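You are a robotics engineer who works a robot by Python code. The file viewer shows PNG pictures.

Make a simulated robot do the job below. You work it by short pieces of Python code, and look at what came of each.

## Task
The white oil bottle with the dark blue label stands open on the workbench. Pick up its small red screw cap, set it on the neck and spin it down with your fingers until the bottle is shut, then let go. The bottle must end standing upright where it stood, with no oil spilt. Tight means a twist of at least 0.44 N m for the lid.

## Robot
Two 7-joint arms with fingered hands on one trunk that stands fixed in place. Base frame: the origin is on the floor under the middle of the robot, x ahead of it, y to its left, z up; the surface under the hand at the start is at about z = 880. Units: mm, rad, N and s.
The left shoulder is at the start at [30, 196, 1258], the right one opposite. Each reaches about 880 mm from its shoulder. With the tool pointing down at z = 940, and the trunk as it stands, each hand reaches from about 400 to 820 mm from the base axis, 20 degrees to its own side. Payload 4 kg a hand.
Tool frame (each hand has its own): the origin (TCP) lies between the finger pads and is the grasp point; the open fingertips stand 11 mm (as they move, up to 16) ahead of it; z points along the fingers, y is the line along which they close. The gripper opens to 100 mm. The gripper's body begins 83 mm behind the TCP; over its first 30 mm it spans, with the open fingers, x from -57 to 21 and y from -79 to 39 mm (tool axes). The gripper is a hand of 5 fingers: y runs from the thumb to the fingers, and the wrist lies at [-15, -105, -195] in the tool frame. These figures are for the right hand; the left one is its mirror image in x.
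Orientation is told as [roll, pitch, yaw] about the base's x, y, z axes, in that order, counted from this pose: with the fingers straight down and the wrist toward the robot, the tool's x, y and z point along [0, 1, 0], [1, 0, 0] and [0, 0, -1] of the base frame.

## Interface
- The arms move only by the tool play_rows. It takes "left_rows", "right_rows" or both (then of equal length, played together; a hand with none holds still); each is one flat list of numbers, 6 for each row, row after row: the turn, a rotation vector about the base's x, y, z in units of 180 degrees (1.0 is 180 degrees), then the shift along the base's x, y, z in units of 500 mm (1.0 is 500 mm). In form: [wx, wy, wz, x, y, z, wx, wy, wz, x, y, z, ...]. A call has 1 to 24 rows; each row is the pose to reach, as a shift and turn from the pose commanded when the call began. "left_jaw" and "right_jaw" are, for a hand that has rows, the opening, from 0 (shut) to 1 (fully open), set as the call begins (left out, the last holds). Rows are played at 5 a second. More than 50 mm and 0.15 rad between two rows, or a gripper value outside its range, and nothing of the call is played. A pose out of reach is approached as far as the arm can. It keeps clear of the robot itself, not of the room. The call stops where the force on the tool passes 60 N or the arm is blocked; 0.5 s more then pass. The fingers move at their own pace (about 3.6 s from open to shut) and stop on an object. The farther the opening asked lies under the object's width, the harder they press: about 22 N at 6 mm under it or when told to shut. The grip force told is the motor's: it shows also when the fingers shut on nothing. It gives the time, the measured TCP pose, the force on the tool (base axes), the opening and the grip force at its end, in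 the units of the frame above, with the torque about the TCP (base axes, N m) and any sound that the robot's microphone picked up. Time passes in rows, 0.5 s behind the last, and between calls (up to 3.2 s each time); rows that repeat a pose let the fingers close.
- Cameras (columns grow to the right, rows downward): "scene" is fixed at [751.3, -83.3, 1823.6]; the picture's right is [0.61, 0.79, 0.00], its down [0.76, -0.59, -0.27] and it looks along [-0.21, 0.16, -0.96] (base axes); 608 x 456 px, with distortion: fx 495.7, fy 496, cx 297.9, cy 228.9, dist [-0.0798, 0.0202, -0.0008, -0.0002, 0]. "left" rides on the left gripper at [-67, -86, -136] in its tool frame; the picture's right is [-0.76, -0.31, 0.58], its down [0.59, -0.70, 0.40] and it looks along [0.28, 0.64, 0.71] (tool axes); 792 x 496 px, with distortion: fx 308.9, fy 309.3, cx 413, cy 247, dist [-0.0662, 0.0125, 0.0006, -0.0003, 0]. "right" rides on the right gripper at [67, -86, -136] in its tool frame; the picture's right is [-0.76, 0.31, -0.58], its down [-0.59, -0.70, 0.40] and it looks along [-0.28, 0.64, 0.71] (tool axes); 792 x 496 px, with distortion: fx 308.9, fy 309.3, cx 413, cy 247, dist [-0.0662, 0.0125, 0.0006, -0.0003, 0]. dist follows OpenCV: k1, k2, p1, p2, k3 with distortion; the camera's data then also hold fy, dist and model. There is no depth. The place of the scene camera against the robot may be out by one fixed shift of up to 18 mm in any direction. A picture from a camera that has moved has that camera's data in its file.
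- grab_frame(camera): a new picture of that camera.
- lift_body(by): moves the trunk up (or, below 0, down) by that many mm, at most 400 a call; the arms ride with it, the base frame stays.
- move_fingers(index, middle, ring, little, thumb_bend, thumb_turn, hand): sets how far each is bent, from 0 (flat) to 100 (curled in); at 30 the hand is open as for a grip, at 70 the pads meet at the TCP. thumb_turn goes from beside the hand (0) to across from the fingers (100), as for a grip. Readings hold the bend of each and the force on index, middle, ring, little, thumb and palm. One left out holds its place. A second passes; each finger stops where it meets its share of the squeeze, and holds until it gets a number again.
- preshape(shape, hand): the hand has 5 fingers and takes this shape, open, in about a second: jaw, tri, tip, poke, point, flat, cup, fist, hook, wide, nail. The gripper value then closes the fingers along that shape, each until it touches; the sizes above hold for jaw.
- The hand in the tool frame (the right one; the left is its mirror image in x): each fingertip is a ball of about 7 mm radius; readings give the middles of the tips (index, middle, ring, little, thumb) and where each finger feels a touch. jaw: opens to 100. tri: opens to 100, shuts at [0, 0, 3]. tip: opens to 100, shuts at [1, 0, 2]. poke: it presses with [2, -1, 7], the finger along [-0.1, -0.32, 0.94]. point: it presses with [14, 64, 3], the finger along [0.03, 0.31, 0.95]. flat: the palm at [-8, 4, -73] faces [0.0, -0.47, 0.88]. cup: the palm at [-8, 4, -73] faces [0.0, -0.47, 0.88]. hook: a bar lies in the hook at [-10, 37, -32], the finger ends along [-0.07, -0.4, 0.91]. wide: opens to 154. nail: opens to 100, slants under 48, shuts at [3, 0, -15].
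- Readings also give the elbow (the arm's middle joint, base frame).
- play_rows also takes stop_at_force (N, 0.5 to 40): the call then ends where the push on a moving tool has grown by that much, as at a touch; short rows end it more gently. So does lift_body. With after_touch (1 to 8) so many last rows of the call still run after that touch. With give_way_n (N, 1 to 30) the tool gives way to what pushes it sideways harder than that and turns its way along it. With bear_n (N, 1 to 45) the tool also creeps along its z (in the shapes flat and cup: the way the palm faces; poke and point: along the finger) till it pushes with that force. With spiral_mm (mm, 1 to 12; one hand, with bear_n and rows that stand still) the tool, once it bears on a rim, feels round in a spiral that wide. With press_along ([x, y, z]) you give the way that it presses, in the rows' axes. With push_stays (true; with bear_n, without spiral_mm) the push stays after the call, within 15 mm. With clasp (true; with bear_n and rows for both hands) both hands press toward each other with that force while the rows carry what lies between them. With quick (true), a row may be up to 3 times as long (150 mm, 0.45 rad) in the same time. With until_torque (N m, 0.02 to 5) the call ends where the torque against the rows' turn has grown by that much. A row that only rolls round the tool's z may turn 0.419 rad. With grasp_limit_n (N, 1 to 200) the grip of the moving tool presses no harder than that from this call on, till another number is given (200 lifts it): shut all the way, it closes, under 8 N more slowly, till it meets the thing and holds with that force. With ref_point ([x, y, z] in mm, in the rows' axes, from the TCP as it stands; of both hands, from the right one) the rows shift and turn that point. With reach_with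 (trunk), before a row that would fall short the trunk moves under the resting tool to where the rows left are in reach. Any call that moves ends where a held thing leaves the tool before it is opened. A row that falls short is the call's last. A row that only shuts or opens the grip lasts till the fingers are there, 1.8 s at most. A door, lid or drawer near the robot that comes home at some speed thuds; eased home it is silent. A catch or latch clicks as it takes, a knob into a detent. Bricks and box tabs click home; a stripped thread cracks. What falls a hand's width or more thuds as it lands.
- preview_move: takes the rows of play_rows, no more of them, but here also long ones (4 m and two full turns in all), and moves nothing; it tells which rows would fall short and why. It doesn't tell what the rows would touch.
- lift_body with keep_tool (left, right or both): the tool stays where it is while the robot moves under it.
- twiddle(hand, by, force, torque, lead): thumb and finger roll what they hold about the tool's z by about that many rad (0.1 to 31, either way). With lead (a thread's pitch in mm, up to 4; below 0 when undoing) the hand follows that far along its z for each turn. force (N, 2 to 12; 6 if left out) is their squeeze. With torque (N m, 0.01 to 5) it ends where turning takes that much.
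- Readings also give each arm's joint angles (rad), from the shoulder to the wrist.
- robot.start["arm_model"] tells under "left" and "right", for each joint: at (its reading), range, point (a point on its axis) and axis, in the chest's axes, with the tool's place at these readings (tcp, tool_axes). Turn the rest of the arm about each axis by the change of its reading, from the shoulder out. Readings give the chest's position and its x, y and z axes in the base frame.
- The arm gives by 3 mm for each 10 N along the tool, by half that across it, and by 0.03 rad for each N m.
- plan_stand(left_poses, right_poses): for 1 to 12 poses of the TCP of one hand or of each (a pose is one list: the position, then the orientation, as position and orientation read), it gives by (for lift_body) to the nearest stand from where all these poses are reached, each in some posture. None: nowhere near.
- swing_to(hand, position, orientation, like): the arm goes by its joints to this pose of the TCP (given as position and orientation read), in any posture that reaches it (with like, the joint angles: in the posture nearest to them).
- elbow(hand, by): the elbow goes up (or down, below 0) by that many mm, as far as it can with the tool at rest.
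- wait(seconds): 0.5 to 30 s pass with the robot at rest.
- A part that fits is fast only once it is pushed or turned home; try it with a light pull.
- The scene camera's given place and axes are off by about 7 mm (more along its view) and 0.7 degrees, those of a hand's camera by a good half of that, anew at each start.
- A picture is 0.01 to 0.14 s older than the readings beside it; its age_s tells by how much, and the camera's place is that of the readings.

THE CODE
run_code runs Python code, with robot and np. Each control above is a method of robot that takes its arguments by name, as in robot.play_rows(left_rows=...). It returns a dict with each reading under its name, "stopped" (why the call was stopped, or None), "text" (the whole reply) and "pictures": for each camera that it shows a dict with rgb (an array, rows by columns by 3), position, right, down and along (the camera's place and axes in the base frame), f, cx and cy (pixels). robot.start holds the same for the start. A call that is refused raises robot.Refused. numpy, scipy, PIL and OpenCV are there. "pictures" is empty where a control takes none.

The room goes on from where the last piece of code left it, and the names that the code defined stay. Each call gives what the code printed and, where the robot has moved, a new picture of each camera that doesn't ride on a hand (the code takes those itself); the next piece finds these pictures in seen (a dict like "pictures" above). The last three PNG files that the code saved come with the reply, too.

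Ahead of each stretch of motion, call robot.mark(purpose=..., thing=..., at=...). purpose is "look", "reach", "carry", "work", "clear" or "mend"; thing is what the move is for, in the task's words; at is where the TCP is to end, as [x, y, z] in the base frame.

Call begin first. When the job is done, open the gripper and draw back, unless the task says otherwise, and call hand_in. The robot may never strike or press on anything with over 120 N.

Request:
begin()

```text
The code runs in /workdir/runs/start0.
clock: 0.0
left_position: [551.2, 204.7, 1205.7]
left_orientation: [0.0, 0.001, 0.0]
left_wrist_force: [0.2, 0.1, -0.9]
left_moment: [0.0, -0.01, 0.01]
left_finger_gap: 100.0
left_finger_force: 0.0
left_shape: jaw
left_bend: [30.0, 30.0, 30.0, 30.0, 30.0, 98.0]
left_finger forces: [0.1, 0.0, 0.0, 0.0, 0.1, 0.0]
left_fingertips: [[-6.4, 55.0, 0.4], [10.7, 57.3, 3.6], [27.9, 58.4, 0.3], [42.5, 52.3, -20.9], [0.1, -58.3, 3.0]]
left_joint angles: [1.166, 0.578, -0.464, 1.881, 0.784, -2.002, 0.614]
left_elbow: [307.1, 372.5, 1156.7]
right_position: [464.9, -280.3, 1265.1]
right_orientation: [-0.001, 0.0, 0.0]
right_wrist_force: [0.6, 0.3, -0.2]
right_moment: [-0.01, 0.01, -0.03]
right_finger_gap: 99.8
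right_finger_force: 0.1
right_shape: jaw
right_bend: [30.0, 30.0, 30.0, 30.0, 30.0, 98.0]
right_finger forces: [0.1, 0.1, 0.0, 0.1, 0.0, 0.1]
right_fingertips: [[6.0, 55.1, 0.2], [-11.2, 56.8, 3.5], [-27.6, 56.9, 0.4], [-43.0, 52.5, -21.8], [-0.3, -58.0, 2.6]]
right_joint angles: [1.3, 0.946, -0.466, 2.037, 1.206, -1.997, 0.717]
right_elbow: [239.2, -466.1, 1220.2]
trunk travel left (down, up): [-456.0, 291.0]
chest position: [12.3, -0.3, 1258.3]
chest axes: [[0.9994, -0.0001, -0.0345], [0.0001, 1.0, 0.0], [0.0345, 0.0, 0.9994]]
at 0 s; pictures: scene
```

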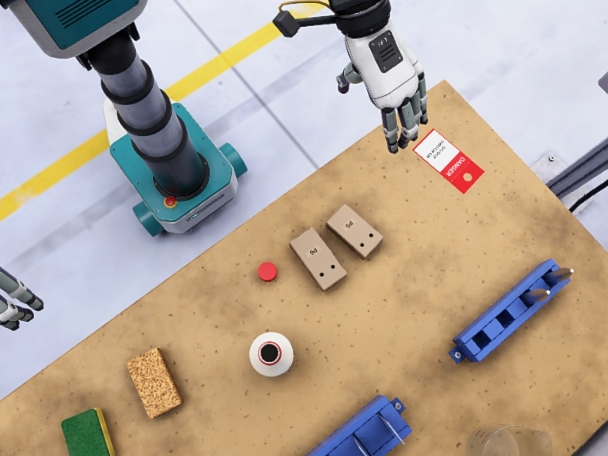

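```python
from PIL import Image
import cv2, json
print({k:(v if k not in('pictures','text') else None) for k,v in robot.start.items()})
P={}
for c in ['scene','left','right']:
    r=robot.grab_frame(camera=c)
    p=r['pictures'][c]; P[c]=p
    print(c,{k:v for k,v in p.items() if k!='rgb'})
    Image.fromarray(p['rgb']).resize((p['rgb'].shape[1]*2,p['rgb'].shape[0]*2),Image.LANCZOS).save(f'{c}.png')
```

```text
{'stopped': None, 'text': None, 'clock': 0.0, 'left_position': [551.2, 204.7, 1205.7], 'left_orientation': [0.0, 0.001, 0.0], 'left_wrist_force': [0.2, 0.1, -0.9], 'left_moment': [0.0, -0.01, 0.01], 'left_finger_gap': 100.0, 'left_finger_force': 0.0, 'left_shape': 'jaw', 'left_bend': [30.0, 30.0, 30.0, 30.0, 30.0, 98.0], 'left_finger forces': [0.1, 0.0, 0.0, 0.0, 0.1, 0.0], 'left_fingertips': [[-6.4, 55.0, 0.4], [10.7, 57.3, 3.6], [27.9, 58.4, 0.3], [42.5, 52.3, -20.9], [0.1, -58.3, 3.0]], 'left_joint angles': [1.166, 0.578, -0.464, 1.881, 0.784, -2.002, 0.614], 'left_elbow': [307.1, 372.5, 1156.7], 'right_position': [464.9, -280.3, 1265.1], 'right_orientation': [-0.001, 0.0, 0.0], 'right_wrist_force': [0.6, 0.3, -0.2], 'right_moment': [-0.01, 0.01, -0.03], 'right_finger_gap': 99.8, 'right_finger_force': 0.1, 'right_shape': 'jaw', 'right_bend': [30.0, 30.0, 30.0, 30.0, 30.0, 98.0], 'right_finger forces': [0.1, 0.1, 0.0, 0.1, 0.0, 0.1], 'right_fingertips': [[6.0, 55.1, 0.2], [-11.2, 56.8, 3.5], [-27.6, 56.9, 0.4], [-43.0, 52.5, -21.8], [-0.3, -58.0, 2.6]], 'right_joint angles': [1.3, 0.946, -0.466, 2.037, 1.206, -1.997, 0.717], 'right_elbow': [239.2, -466.1, 1220.2], 'trunk travel left (down, up)': [-456.0, 291.0], 'chest position': [12.3, -0.3, 1258.3], 'chest axes': [[0.9994, -0.0001, -0.0345], [0.0001, 1.0, 0.0], [0.0345, 0.0, 0.9994]], 'pictures': None, 'arm_model':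 {'left': {'at': [1.16553, 0.57805, -0.46338, 1.88077, 0.78348, -2.00224, 0.61436], 'range': [[-1.15192, 2.96706], [-0.40143, 2.56563], [-2.56563, 2.56563], [0.03491, 2.51327], [-2.86234, 2.86234], [-2.00713, 2.00713], [-3.00197, 3.00197]], 'point': [[19.5, 125.3, 0.3], [19.5, 196.2, 0.3], [98.7, 252.5, -33.7], [301.2, 372.4, -90.9], [360.8, 331.7, -13.4], [428.5, 219.0, 157.2], [463.1, 219.0, 114.4]], 'axis': [[0.0, -1.0, 0.0], [0.394, 0.0, 0.9191], [-0.7698, -0.5464, 0.3299], [0.2732, -0.7492, -0.6034], [-0.3147, 0.5232, -0.792], [-0.448, -0.8175, -0.362], [-0.6286, 0.0, 0.7778]], 'slides': [False, False, False, False, False, False, False], 'tcp': [540.3, 204.0, -34.1], 'tool_axes': [[-0.0005, 1.0, -0.0004], [0.9994, 0.0005, 0.0339], [0.0339, -0.0003, -0.9994]]}, 'right': {'at': [1.2994, 0.94597, -0.4653, 2.03715, 1.20585, -1.99631, 0.71733], 'range': [[-1.15192, 2.96706], [-0.40143, 2.56563], [-2.56563, 2.56563], [0.03491, 2.51327], [-2.86234, 2.86234], [-2.00713, 2.00713], [-3.00197, 3.00197]], 'point': [[19.5, -125.2, 0.3], [19.5, -196.1, 0.3], [77.5, -279.7, -15.8], [230.8, -466.5, -30.2], [281.9, -424.2, 52.3], [340.8, -295.2, 214.4], [375.4, -295.2, 171.6]], 'axis': [[0.0, -1.0, 0.0], [-0.2676, 0.0, -0.9635], [0.5636, -0.8111, -0.1565], [-0.5783, -0.5227, 0.6263], [0.2734, 0.5991, 0.7525], [0.5116, -0.7531, 0.4137], [0.629, 0.0003, -0.7774]], 'slides': [False, False, False, False, False, False, False], 'tcp': [452.7, -280.1, 23.2], 'tool_axes': [[-0.0008, 1.0, -0.0002], [0.9994, 0.0008, 0.0345], [0.0345, -0.0002, -0.9994]]}}}
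scene {'position': array([ 751.3,  -83.3, 1823.6]), 'right': array([0.6098, 0.7926, 0.    ]), 'down': array([ 0.7631, -0.5871, -0.2702]), 'along': array([-0.2142,  0.1648, -0.9628]), 'f': 495.7, 'cx': 297.9, 'cy': 228.9, 'fy': 496.0, 'dist': array([-0.0798,  0.0202, -0.0008, -0.0002,  0.    ]), 'model': 'radial', 'age_s': 0.1}
left {'position': array([ 465.2,  136.9, 1342.5]), 'right': array([-0.3082, -0.7561, -0.5773]), 'down': array([-0.7029,  0.5899, -0.3973]), 'along': array([ 0.641 ,  0.2834, -0.7133]), 'f': 308.9, 'cx': 413.0, 'cy': 247.0, 'fy': 309.3, 'dist': array([-0.0662,  0.0125,  0.0006, -0.0003,  0.    ]), 'model': 'radial', 'age_s': 0.076}
right {'position': array([ 380.4, -214.2, 1403.5]), 'right': array([ 0.3068, -0.7573,  0.5765]), 'down': array([-0.7022, -0.589 , -0.4   ]), 'along': array([ 0.6425, -0.2821, -0.7125]), 'f': 308.9, 'cx': 413.0, 'cy': 247.0, 'fy': 309.3, 'dist': array([-0.0662,  0.0125,  0.0006, -0.0003,  0.    ]), 'model': 'radial', 'age_s': 0.081}
at 0 s; pictures: scene.png, left.png, right.png
```

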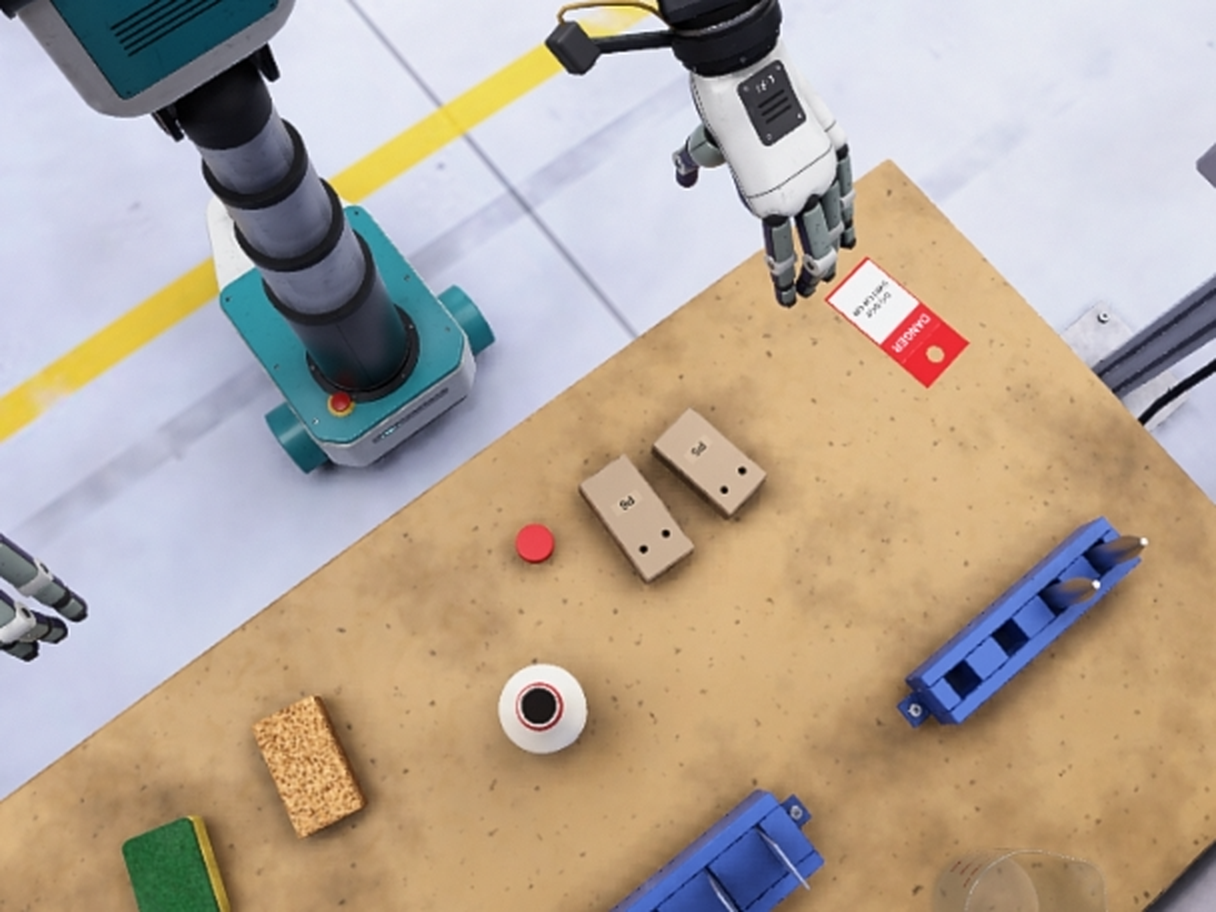

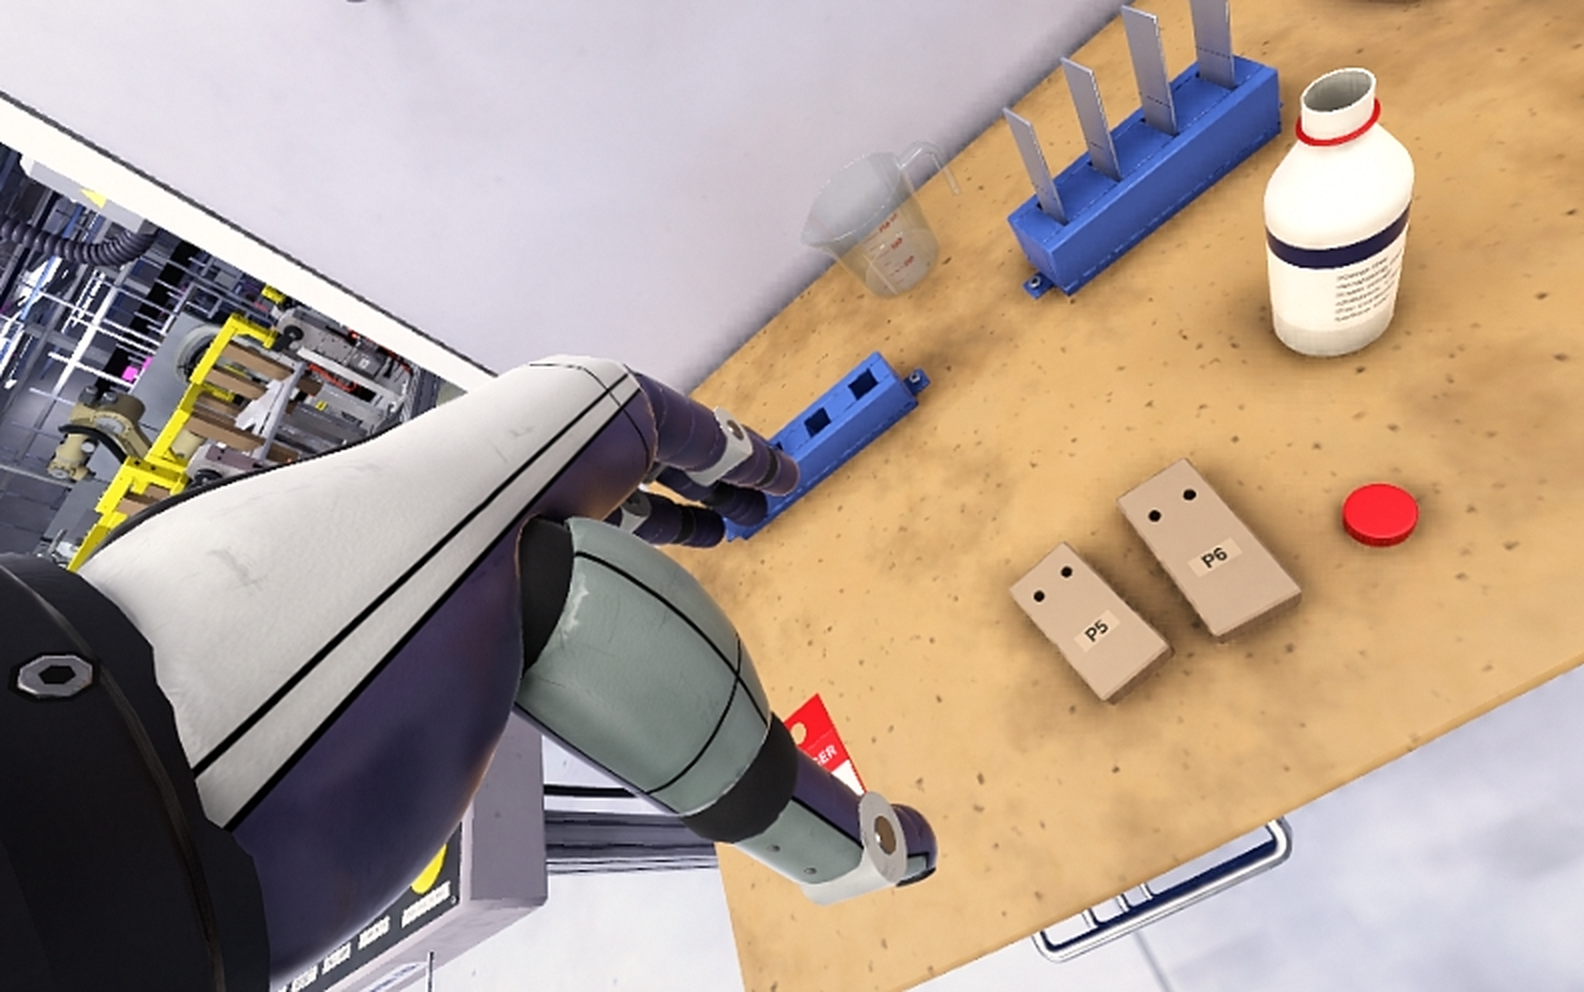

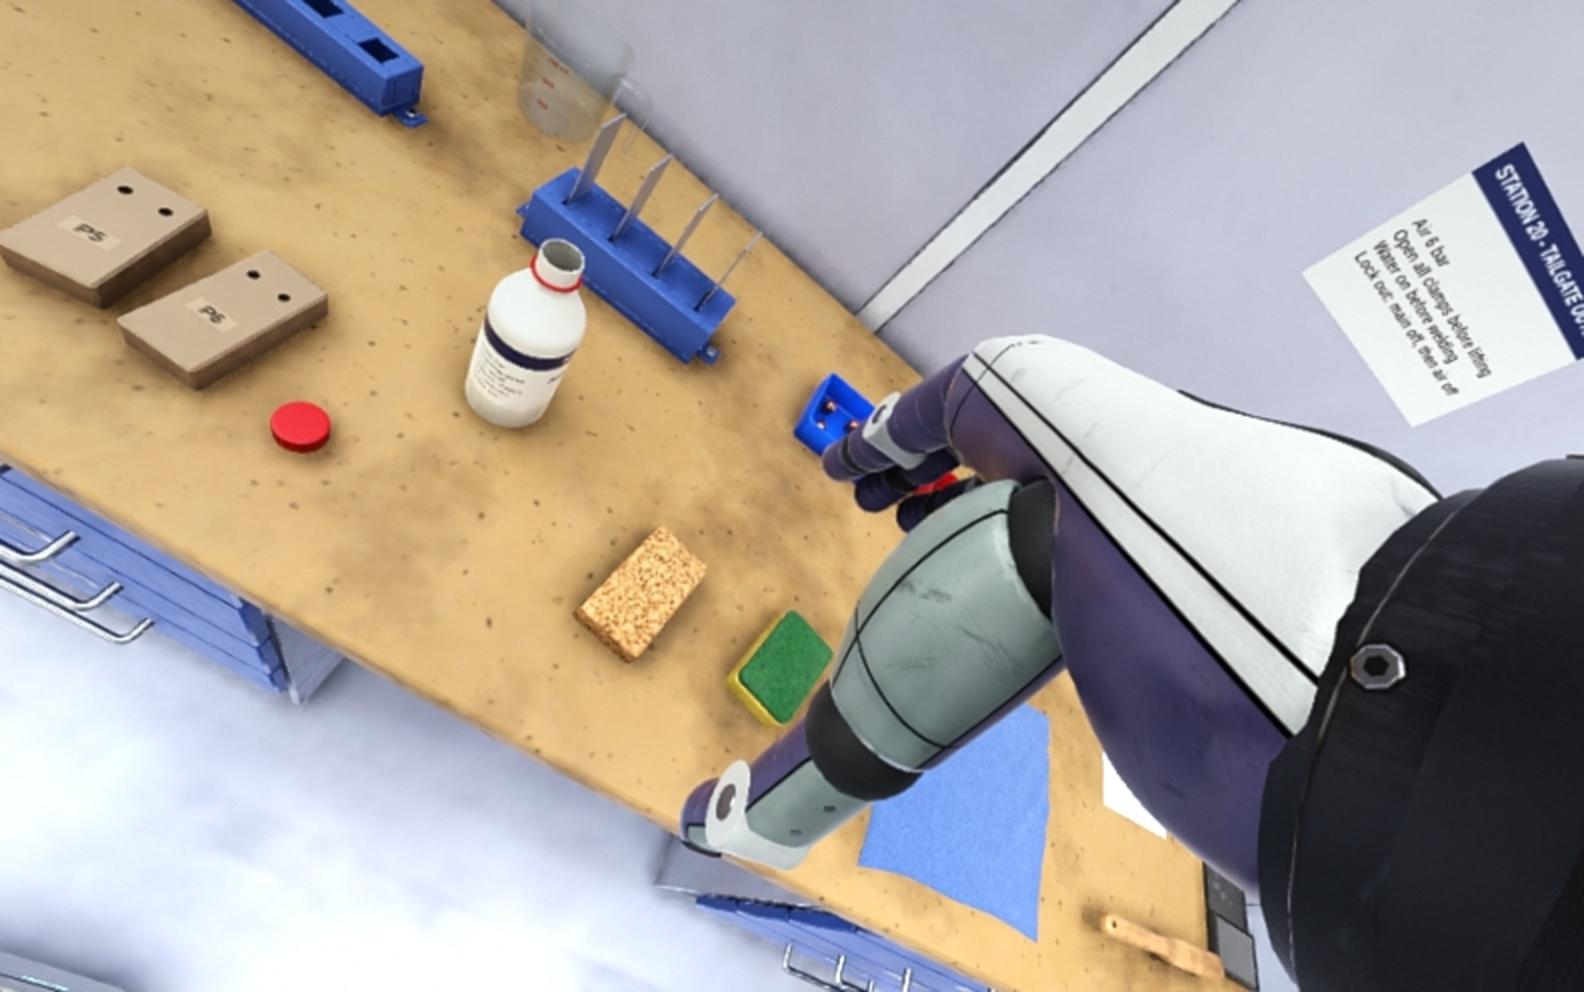

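```python
def K(p): return np.array([[p['f'],0,p['cx']],[0,p['fy'],p['cy']],[0,0,1.]])
def Rm(p): return np.array([p['right'],p['down'],p['along']])
def ray(p,u,v):
    n=cv2.undistortPointsIter(np.array([[[u,v]]],float),K(p),np.array(p['dist']),None,None,(3,100,1e-10))[0,0]
    d=Rm(p).T@np.array([n[0],n[1],1.]); return np.array(p['position']),d/np.linalg.norm(d)
def proj(p,X):
    X=np.atleast_2d(np.array(X,float)); c=(X-p['position'])@Rm(p).T
    return cv2.projectPoints(c,np.zeros(3),np.zeros(3),K(p),np.array(p['dist']))[0][:,0]
def onz(p,u,v,z):
    o,d=ray(p,u,v); return o+d*(z-o[2])/d[2]
def tri(obs):
    A=np.zeros((3,3));b=np.zeros(3);rs=[ray(*o) for o in obs]
    for o,d in rs:
        M=np.eye(3)-np.outer(d,d);A+=M;b+=M@o
    X=np.linalg.solve(A,b)
    return X,[np.round((np.eye(3)-np.outer(d,d))@(o-X),1) for o,d in rs]
def crop(p,u,v,h,s,pts=None):
    u0,v0=int(u-h),int(v-h)
    im=Image.fromarray(p['rgb']).crop((u0,v0,u0+2*h,v0+2*h)).resize((2*h*s,2*h*s),Image.BICUBIC)
    a=np.array(im)
    if pts is not None:
        for q in pts:
            cv2.circle(a,(int(round((q[0]-u0+.5)*s)),int(round((q[1]-v0+.5)*s))),1,(0,255,0),-1)
    return a
a=np.hstack([crop(P['scene'],270,352,40,6),crop(P['left'],670,60,40,6),crop(P['right'],279,135,40,6)])
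b=np.hstack([crop(P['scene'],267,271,40,6),crop(P['left'],690,257,40,6),crop(P['right'],150,213,40,6)])
Image.fromarray(np.vstack([a,b])).save('c.png')
print(tri([(P['scene'],269.3,352.5),(P['left'],669,44.5),(P['right'],280.5,127)]))
print(tri([(P['scene'],267,271),(P['left'],690,255),(P['right'],150,211)]))
print(tri([(P['left'],669,44.5),(P['right'],280.5,127)]))
print(tri([(P['left'],690,255),(P['right'],150,211)]))
```

```text
(array([ 710.49971185,  -98.3030885 , 1067.83981728]), [array([-1.9, -5.8,  0.3]), array([3.8, 3.3, 0.6]), array([-1.8,  2.5, -0.9])])
(array([578.07438174, -14.83577683, 894.08667222]), [array([-3.4, -6.8,  0.2]), array([ 4.4,  5.1, -0.5]), array([-0.9,  1.7,  0.3])])
(array([ 712.68784487,  -95.1456191 , 1066.44984102]), [array([ 1.8, -0.1,  1.7]), array([-1.8,  0.1, -1.7])])
(array([581.65819731, -10.89525568, 888.44077715]), [array([ 2. , -0.3,  0.6]), array([-2. ,  0.3, -0.6])])
at 0 s; pictures: c.png
```

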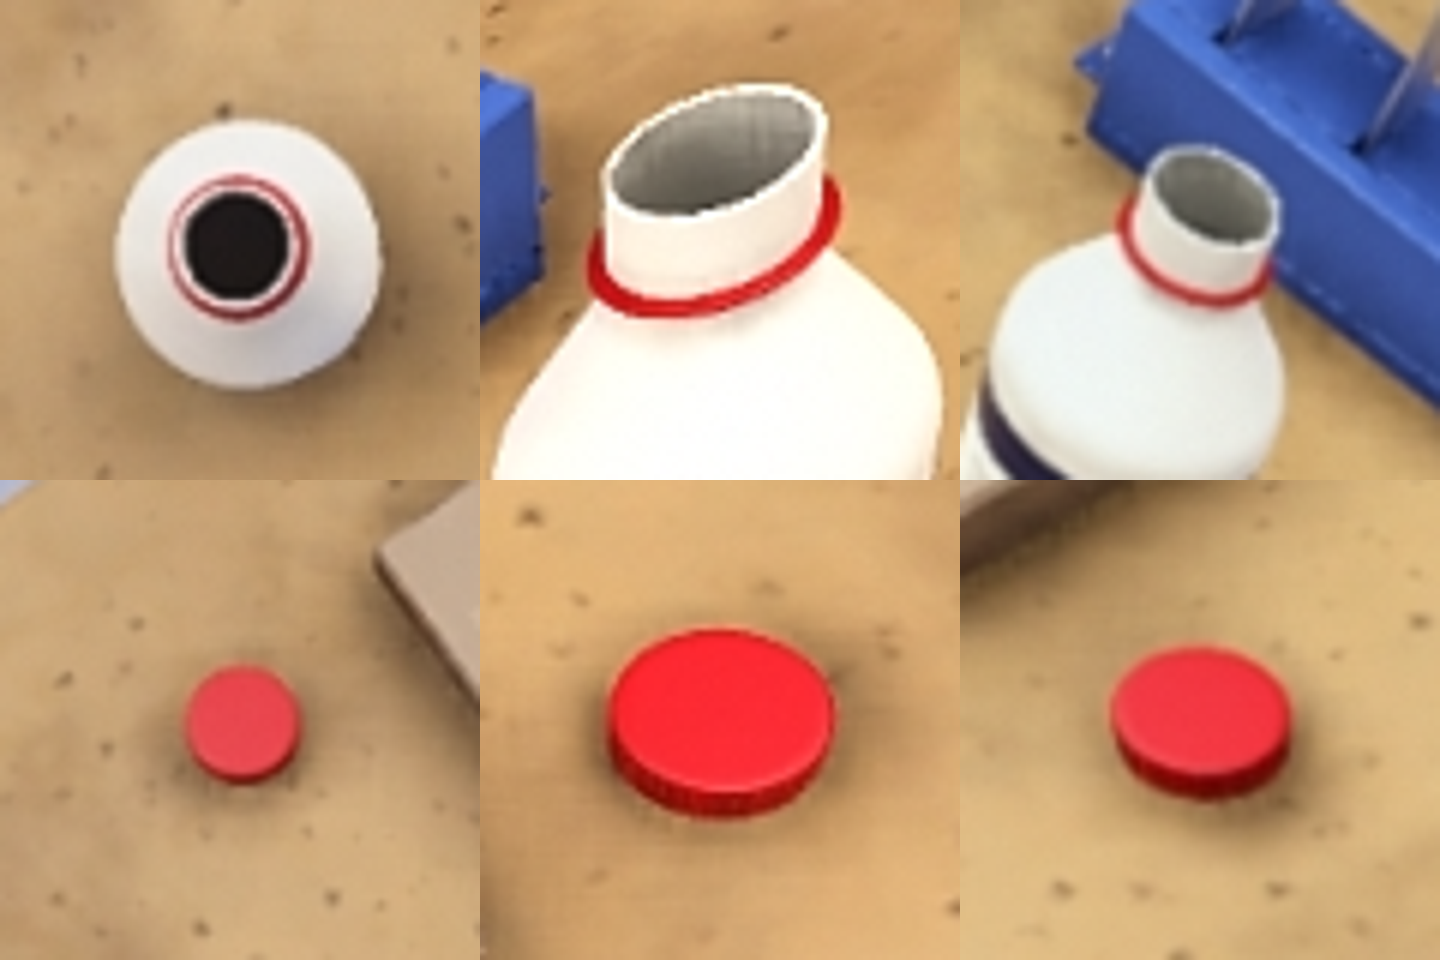

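```python
def ortho(p,z,x0=400,x1=1000,y0=-500,y1=300,s=1.0):
    xs=np.arange(x1,x0,-1/s); ys=np.arange(y1,y0,-1/s)
    Y,X=np.meshgrid(ys,xs)
    W=np.stack([X,Y,np.full_like(X,z)],-1).reshape(-1,3)
    c=(W-p['position'])@Rm(p).T
    n=c[:,:2]/c[:,2:]
    r2=(n**2).sum(1); k1,k2,p1,p2,k3=p['dist']
    f=1+k1*r2+k2*r2**2
    u=(n[:,0]*f+2*p1*n[:,0]*n[:,1]+p2*(r2+2*n[:,0]**2))*p['f']+p['cx']
    v=(n[:,1]*f+p1*(r2+2*n[:,1]**2)+2*p2*n[:,0]*n[:,1])*p['fy']+p['cy']
    u[c[:,2]<10]=-1
    return cv2.remap(p['rgb'],u.reshape(X.shape).astype('f4'),v.reshape(X.shape).astype('f4'),cv2.INTER_CUBIC)
ims=[]
for c in P:
    o=ortho(P[c],880).copy()
    for x in range(400,1000,100): cv2.line(o,(0,1000-x),(800,1000-x),(0,0,0),1); cv2.putText(o,str(x),(2,1000-x-2),0,.4,(0,0,0))
    for y in range(-400,300,100): cv2.line(o,(300-y,0),(300-y,600),(0,0,0),1); cv2.putText(o,str(y),(300-y+2,12),0,.4,(0,0,0))
    Image.fromarray(o).resize((1200,900)).save(f'o_{c}.png')
```

```text
at 0 s; pictures: o_scene.png, o_left.png, o_right.png
```

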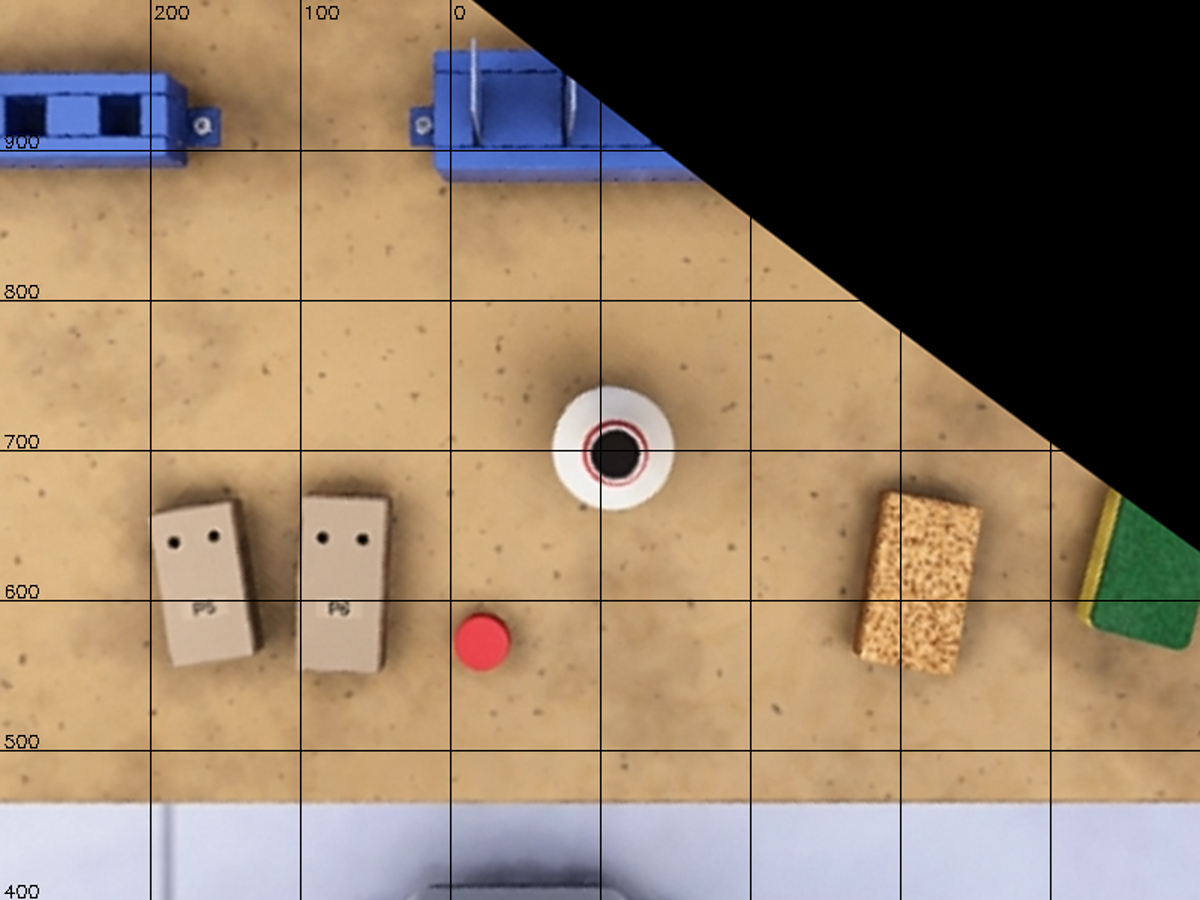

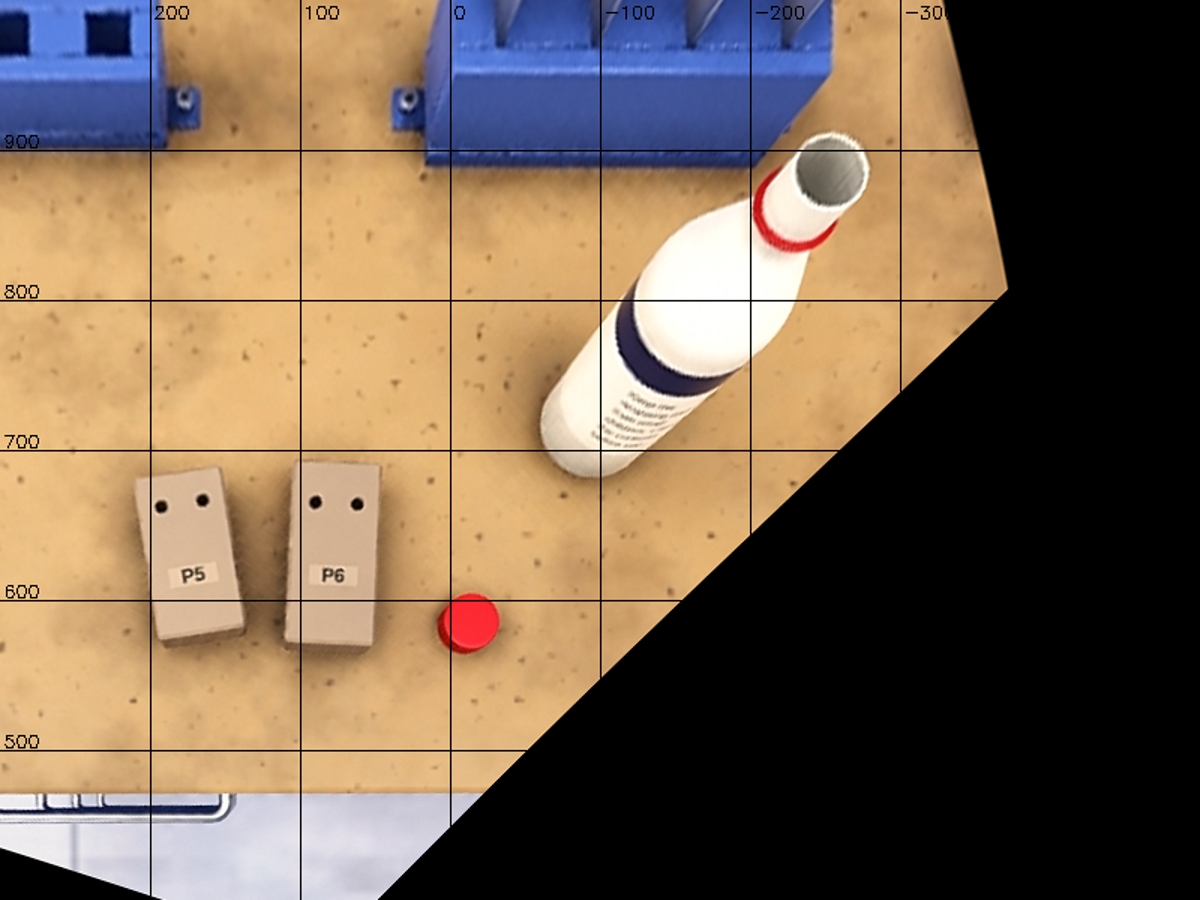

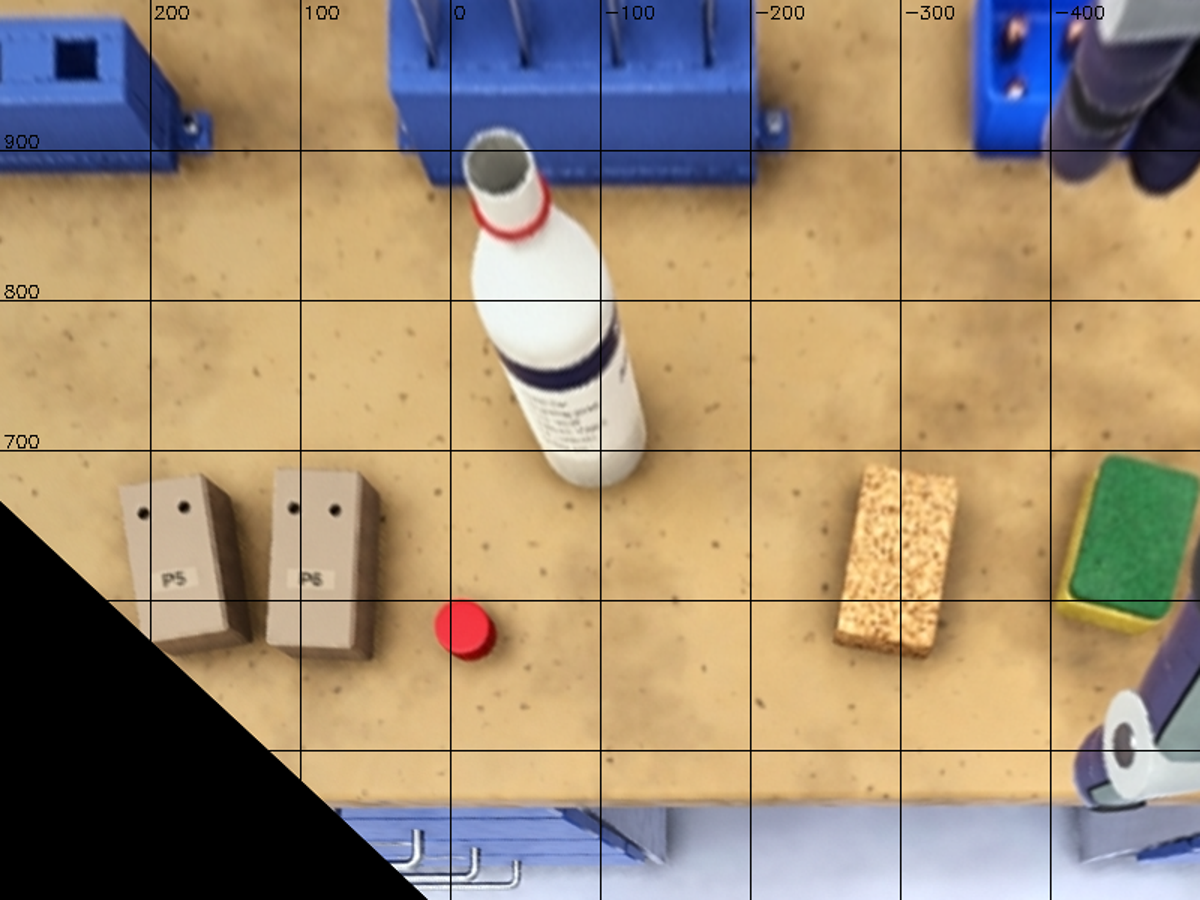

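```python
from scipy.spatial.transform import Rotation as Ro, Slerp
from scipy.optimize import least_squares
np.set_printoptions(precision=2,suppress=True,linewidth=160)
R0=np.array([[0,1,0],[1,0,0],[0,0,-1.]]).T
def RT(o): return Ro.from_euler('xyz',o).as_matrix()@R0
def OR(R): return Ro.from_matrix(R@R0.T).as_euler('xyz')
for c in P:
    P[c]['cam']=c; P[c]['rd']={k:v for k,v in robot.start.items() if k not in('pictures','text')}
PICS=[P['scene'],P['left'],P['right']]
CAL={'scene':np.zeros(6),'left':np.zeros(6),'right':np.zeros(6)}; ZT=880.
def corr(p,e=None):
    if e is None: e=CAL[p['cam']]+p.get('e',np.zeros(6))
    U,_,V=np.linalg.svd(Rm(p)); R=U@V
    q=dict(p); R2=Ro.from_rotvec(e[3:]*1e-3).as_matrix().T@R
    q['position']=np.array(p['position'])+R.T@e[:3]; q['right'],q['down'],q['along']=R2
    return q
def hp(p):
    o=ortho(corr(p),ZT,s=1.0)
    hsv=cv2.cvtColor(cv2.GaussianBlur(o,(0,0),2),cv2.COLOR_RGB2HSV)
    m=((hsv[...,0]>12)&(hsv[...,0]<26)&(hsv[...,1]>70)&(hsv[...,2]>70)).astype('u1')
    m[300:445,550:645]=0
    g=np.log(cv2.cvtColor(o,cv2.COLOR_RGB2GRAY).astype('f4')+5)
    return cv2.GaussianBlur(g,(0,0),1.3)-cv2.GaussianBlur(g,(0,0),5),cv2.erode(m,np.ones((13,13),'u1'))
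def match(i,j,H,w=20,sr=22,th=.6):
    (a,ma),(b,mb)=H[i],H[j]; out=[]
    pi,pj=corr(PICS[i]),corr(PICS[j])
    for r in range(w+sr,600-w-sr,20):
        for c in range(w+sr,800-w-sr,20):
            if ma[r-w:r+w+1,c-w:c+w+1].min()==0: continue
            res=cv2.matchTemplate(b[r-w-sr:r+w+sr+1,c-w-sr:c+w+sr+1],a[r-w:r+w+1,c-w:c+w+1],cv2.TM_CCOEFF_NORMED)
            _,mx,_,(x,y)=cv2.minMaxLoc(res)
            if mx<th or x in(0,2*sr) or y in(0,2*sr): continue
            r2,c2=r+y-sr,c+x-sr
            if mb[r2-w:r2+w+1,c2-w:c2+w+1].min()==0: continue
            dx=.5*(res[y,x-1]-res[y,x+1])/(res[y,x-1]-2*mx+res[y,x+1]); dy=.5*(res[y-1,x]-res[y+1,x])/(res[y-1,x]-2*mx+res[y+1,x])
            out.append(np.r_[proj(pi,[1000-r,300-c,ZT])[0],proj(pj,[1000-r2-dy,300-c2-dx,ZT])[0]])
    return np.array(out)
def onzN(p,uv,z):
    n=cv2.undistortPointsIter(np.ascontiguousarray(uv,float).reshape(-1,1,2),K(p),np.array(p['dist']),None,None,(3,30,1e-10))[:,0]
    d=np.c_[n,np.ones(len(n))]@Rm(p); o=p['position']
    return o+d*((z-o[2])/d[:,2:])
def BA(M,zs=4.,ps=(.4,1.0)):
    global ZT
    n=len(PICS)
    def f(x):
        e={'scene':x[0:6],'left':x[6:12],'right':x[12:18]}; z=x[18]; pe=x[19:].reshape(n,6)
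        Q=[corr(p,e[p['cam']]+pe[k]) for k,p in enumerate(PICS)]
        r=[x[0:3]/10,x[3:6]/8,x[6:9]/2.5,x[9:12]/4,x[12:15]/2.5,x[15:18]/4,[(z-880)/zs],(pe/np.repeat(ps,3)).ravel()]
        for (i,j),m in M.items():
            if len(m)<3: continue
            d=((onzN(Q[i],m[:,:2],z)-onzN(Q[j],m[:,2:],z))[:,:2]/0.6).ravel()
            r.append(np.sign(d)*np.sqrt(np.log1p(d*d)) if robust else d)
        return np.concatenate(r)
    x=np.r_[CAL['scene'],CAL['left'],CAL['right'],ZT,np.zeros(6*n)]
    robust=False; s=least_squares(f,x,loss='soft_l1',f_scale=2.)
    robust=True; s=least_squares(f,s.x); x=s.x
    sd=np.sqrt(np.diag(np.linalg.inv(s.jac.T@s.jac)))
    CAL.update(scene=x[:6],left=x[6:12],right=x[12:18]); ZT=x[18]
    for k,p in enumerate(PICS): p['e']=x[19+6*k:25+6*k]
    print(CAL,ZT,'sd',sd[:19],'med',np.median(abs(s.fun[19+6*n:]))*.6); print(x[19:].reshape(n,6))
H=[hp(p) for p in PICS]
M={(i,j):match(i,j,H) for i in range(3) for j in range(i+1,3)}
print({k:len(v) for k,v in M.items()}); BA(M)
H=[hp(p) for p in PICS]
M={(i,j):match(i,j,H,sr=5) for i in range(3) for j in range(i+1,3)}
print({k:len(v) for k,v in M.items()}); BA(M)
Q={c:corr(P[c]) for c in P}
print(tri([(Q['scene'],269.1,352.4),(Q['left'],668.8,45.1),(Q['right'],280.5,127.2)]))
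print(tri([(Q['scene'],267,270.6),(Q['left'],689.8,254.9),(Q['right'],149.9,211)]))
```

```text
{(0, 1): 226, (0, 2): 254, (1, 2): 178}
{'scene': array([ 7.49, -0.02,  7.57,  0.21,  3.16, -2.94]), 'left': array([ 2.21, -0.76,  2.62, -1.07,  7.49, -4.78]), 'right': array([ 0.09, -0.25, -2.99,  6.65,  6.64,  1.95])} 882.6178544429988 sd [2.4  2.25 3.86 1.53 1.67 2.7  1.98 1.83 1.74 1.79 1.46 2.05 2.02 1.86 1.77 1.78 1.47 2.03 3.04] med 0.1211057294531855
[[ 0.01 -0.    0.01  0.    0.05 -0.05]
 [ 0.06 -0.02  0.07 -0.07  0.47 -0.3 ]
 [ 0.   -0.01 -0.08  0.42  0.41  0.12]]
{(0, 1): 228, (0, 2): 253, (1, 2): 196}
{'scene': array([ 8.27,  0.47,  6.6 ,  0.36,  2.54, -2.91]), 'left': array([ 2.03, -0.67,  2.8 , -0.92,  7.59, -4.9 ]), 'right': array([ 0.38, -0.09, -3.22,  6.65,  6.95,  1.77])} 881.9528556002186 sd [2.4  2.23 3.86 1.51 1.66 2.7  1.98 1.83 1.74 1.78 1.45 2.05 2.02 1.86 1.76 1.77 1.45 2.03 3.04] med 0.08079366616699345
[[ 0.01  0.    0.01  0.01  0.04 -0.05]
 [ 0.05 -0.02  0.07 -0.06  0.47 -0.31]
 [ 0.01 -0.   -0.08  0.42  0.43  0.11]]
(array([ 713.33,  -95.02, 1068.95]), [array([ 0.7,  0.4, -0. ]), array([-0.8, -0.7, -0.1]), array([0.1, 0.3, 0.2])])
(array([581.18, -12.52, 897.03]), [array([0.1, 0.3, 0. ]), array([ 0. , -0.2,  0.1]), array([-0.1, -0.1, -0.1])])
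at 0 s; pictures: none, as the robot has not moved
```

```python
def circ(c,r,n=48,R=np.eye(3)):
    t=np.linspace(0,2*np.pi,n,endpoint=False); return np.array(c)+np.c_[r*np.cos(t),r*np.sin(t),0*t]@R.T
B=np.array([713.3,-95.0]); C=np.array([581.2,-12.5])
mod=np.vstack([circ([*B,1069],15),circ([*B,1051],18),circ([*B,884],34.5),circ([*B,1005],34.5),circ([*B,950],34.5)])
cm=np.vstack([circ([*C,897],18),circ([*C,883],18)])
a=np.hstack([crop(Q['left'],670,105,80,5,proj(Q['left'],mod)),crop(Q['right'],263,165,50,8,proj(Q['right'],mod))])
b=np.hstack([crop(Q['left'],690,257,25,16,proj(Q['left'],cm)),crop(Q['right'],150,213,25,16,proj(Q['right'],cm))])
Image.fromarray(a).save('a.png');Image.fromarray(b).save('b.png')
CMD={h:(np.array(robot.start[h+'_position']),RT([0,0,0])) for h in('left','right')}
def mkrows(h,poses):
    p0,Ra=CMD[h]; rows=[]
    for p,R in poses: rows+=list(Ro.from_matrix(R@Ra.T).as_rotvec()/np.pi)+list((np.array(p)-p0)/500)
    return [float(x) for x in rows]
def ease(n,a=.25):
    t=(np.arange(n)+.5)/n; v=np.minimum(1,np.minimum(t,1-t)/a); return np.cumsum(v)/v.sum()
def path(h,p1,R1,n,via=None,a=.25):
    p0,Ra=CMD[h]; w=Ro.from_matrix(R1@Ra.T).as_rotvec()
    cp=np.array([p0]+(via or [])+[p1],float); from scipy.special import comb
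    t=np.linspace(0,1,400)[:,None]; m=len(cp)-1
    cur=sum(comb(m,k)*t**k*(1-t)**(m-k)*cp[k] for k in range(m+1))
    L=np.r_[0,np.cumsum(np.linalg.norm(np.diff(cur,axis=0),axis=1))]+np.linspace(0,1e-6,400)
    return [(np.array([np.interp(s*L[-1],L,cur[:,k]) for k in range(3)]),Ro.from_rotvec(w*s).as_matrix()@Ra) for s in ease(n,a)]
d2r=np.pi/180
for th in(55,70,85):
    Rg=RT([80*d2r,0,(th-90)*d2r]); hz=np.array([np.cos(th*d2r),np.sin(th*d2r),0])
    G=np.array([*B,980.])
    print(th,robot.preview_move(right_rows=mkrows('right',path('right',G-90*hz+[0,0,15],Rg,16)+[(G,Rg)]))['text'])
for yw in(0,-30):
    Rl=RT([0,0,yw*d2r])
    ps=[([*C,980],Rl),([*C,895],Rl),([*C,1100],Rl),([*B,1100],Rl),([*B,1070],Rl)]+[([*B,1070],RT([0,0,(yw+k)*d2r])) for k in(20,40,0,-20,-40,-60,-80)]
    print(yw,robot.preview_move(left_rows=mkrows('left',ps))['text'])
```

```text
55 every row is in reach
right fingertips at the last pose, as now bent (base frame): [[758.0, -126.0, 987.0], [760.0, -126.0, 970.0], [756.0, -132.0, 954.0], [740.0, -148.0, 943.0], [667.0, -59.0, 981.0]]
70 every row is in reach
right fingertips at the last pose, as now bent (base frame): [[764.0, -113.0, 987.0], [767.0, -112.0, 970.0], [764.0, -119.0, 954.0], [753.0, -139.0, 943.0], [659.0, -72.0, 981.0]]
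85 every row is in reach
right fingertips at the last pose, as now bent (base frame): [[767.0, -99.0, 987.0], [769.0, -98.0, 970.0], [769.0, -105.0, 954.0], [763.0, -128.0, 943.0], [655.0, -87.0, 981.0]]
0 left hand would fall short: row 7, 8, 11, 12 (row 7: joint 2 at its end (1 is at the shoulder); short by 2.0 mm and 0.244 rad; no clear posture reaches the last pose from here; it does with the tool turned by [0.087, -0.524, 0.0] rad about the base axes; with reach_with the robot looks for a place from which the rows are in reach)
left fingertips at the last pose, as now bent (base frame): [[715.0, -151.0, 1070.0], [732.0, -150.0, 1066.0], [749.0, -148.0, 1070.0], [763.0, -140.0, 1091.0], [702.0, -39.0, 1068.0]]
-30 left hand would fall short: row 10, 11, 12 (row 10: the arm is stretched; short by 2.0 mm and 0.262 rad; no clear posture reaches the last pose from here; with reach_with the robot looks for a place from which the rows are in reach)
left fingertips at the last pose, as now bent (base frame): [[687.0, -145.0, 1070.0], [703.0, -153.0, 1066.0], [718.0, -160.0, 1070.0], [734.0, -160.0, 1091.0], [731.0, -41.0, 1068.0]]
at 0 s; pictures: scene, a.png, b.png
```

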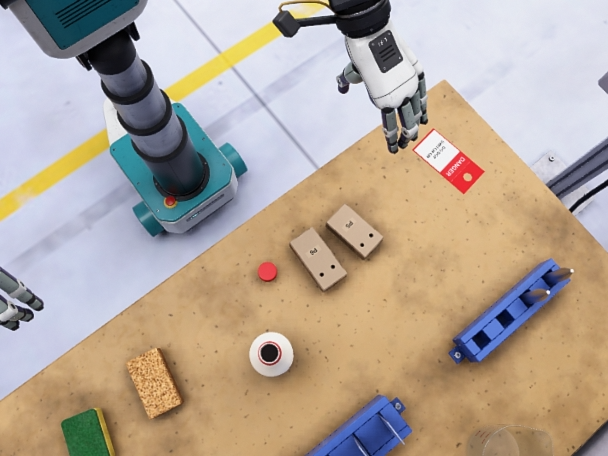

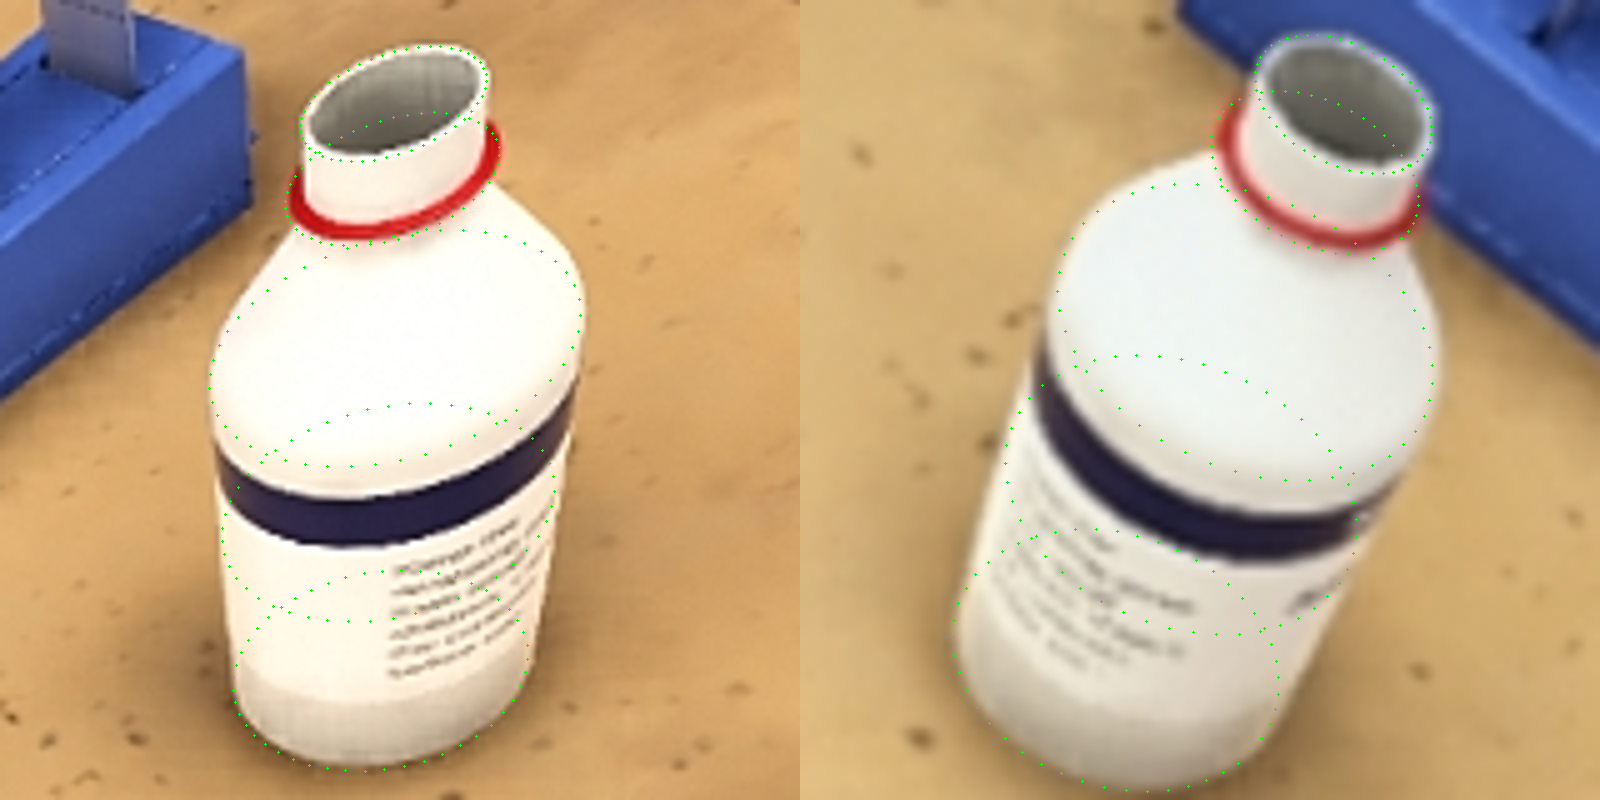

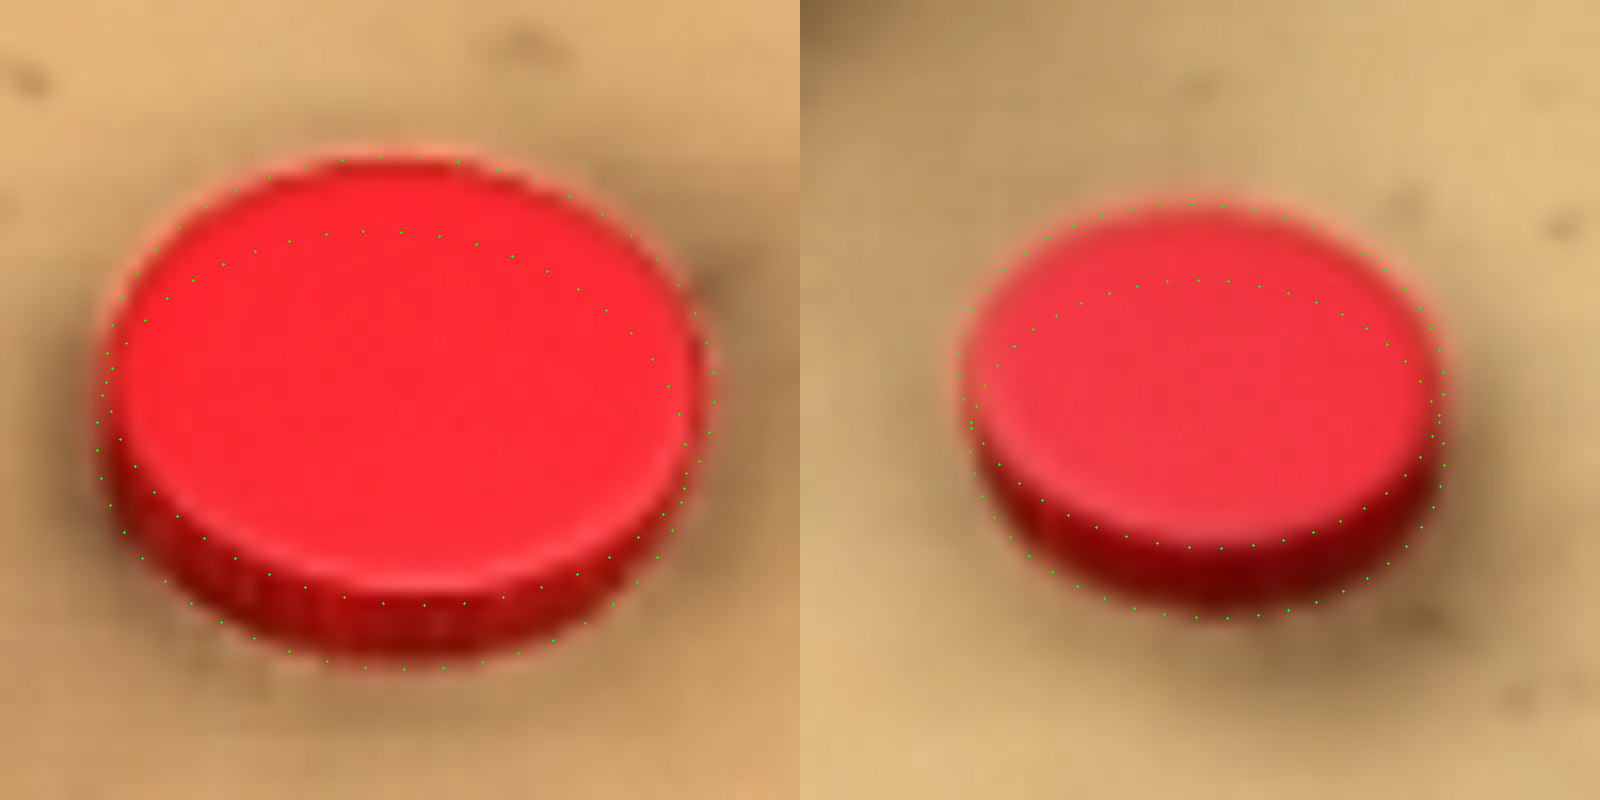

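```python
for yw in(0,20):
    Rl=RT([0,0,yw*d2r])
    ps=[([*C,980],Rl),([*C,895],Rl),([*C,1100],Rl),([*B,1100],Rl),([*B,1070],Rl)]+[([*B,1070],RT([0,0,(yw+k)*d2r])) for k in(20,40,0,-20,-40,-60,-80)]
    print(yw,robot.preview_move(right_rows=mkrows('right',ps))['text'])
for th in(55,70,85):
    Rg=RT([-80*d2r,0,(90-th)*d2r]); hz=np.array([np.cos(th*d2r),-np.sin(th*d2r),0])
    G=np.array([*B,980.])
    print(th,robot.preview_move(left_rows=mkrows('left',path('left',G-90*hz+[0,0,15],Rg,16)+[(G,Rg)]))['text'])
```

```text
0 right hand would fall short: row 12 (row 12: the arm is stretched; short by 1.0 mm and 0.14 rad; no clear posture reaches the last pose from here; it does with the tool turned by [0.436, -0.297, 0.0] rad about the base axes; with reach_with the robot looks for a place from which the rows are in reach)
right fingertips at the last pose, as now bent (base frame): [[728.0, -148.0, 1071.0], [711.0, -153.0, 1067.0], [695.0, -156.0, 1071.0], [679.0, -155.0, 1092.0], [702.0, -38.0, 1068.0]]
20 every row is in reach
right fingertips at the last pose, as now bent (base frame): [[745.0, -139.0, 1071.0], [731.0, -150.0, 1067.0], [717.0, -158.0, 1071.0], [702.0, -162.0, 1092.0], [683.0, -45.0, 1068.0]]
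55 every row is in reach
left fingertips at the last pose, as now bent (base frame): [[757.0, -65.0, 986.0], [760.0, -65.0, 969.0], [756.0, -59.0, 953.0], [739.0, -42.0, 942.0], [666.0, -131.0, 980.0]]
70 every row is in reach
left fingertips at the last pose, as now bent (base frame): [[764.0, -78.0, 986.0], [766.0, -78.0, 969.0], [764.0, -71.0, 953.0], [752.0, -51.0, 942.0], [658.0, -118.0, 980.0]]
85 every row is in reach
left fingertips at the last pose, as now bent (base frame): [[767.0, -92.0, 986.0], [769.0, -93.0, 969.0], [769.0, -86.0, 953.0], [762.0, -63.0, 942.0], [654.0, -104.0, 980.0]]
at 0 s; pictures: scene
```

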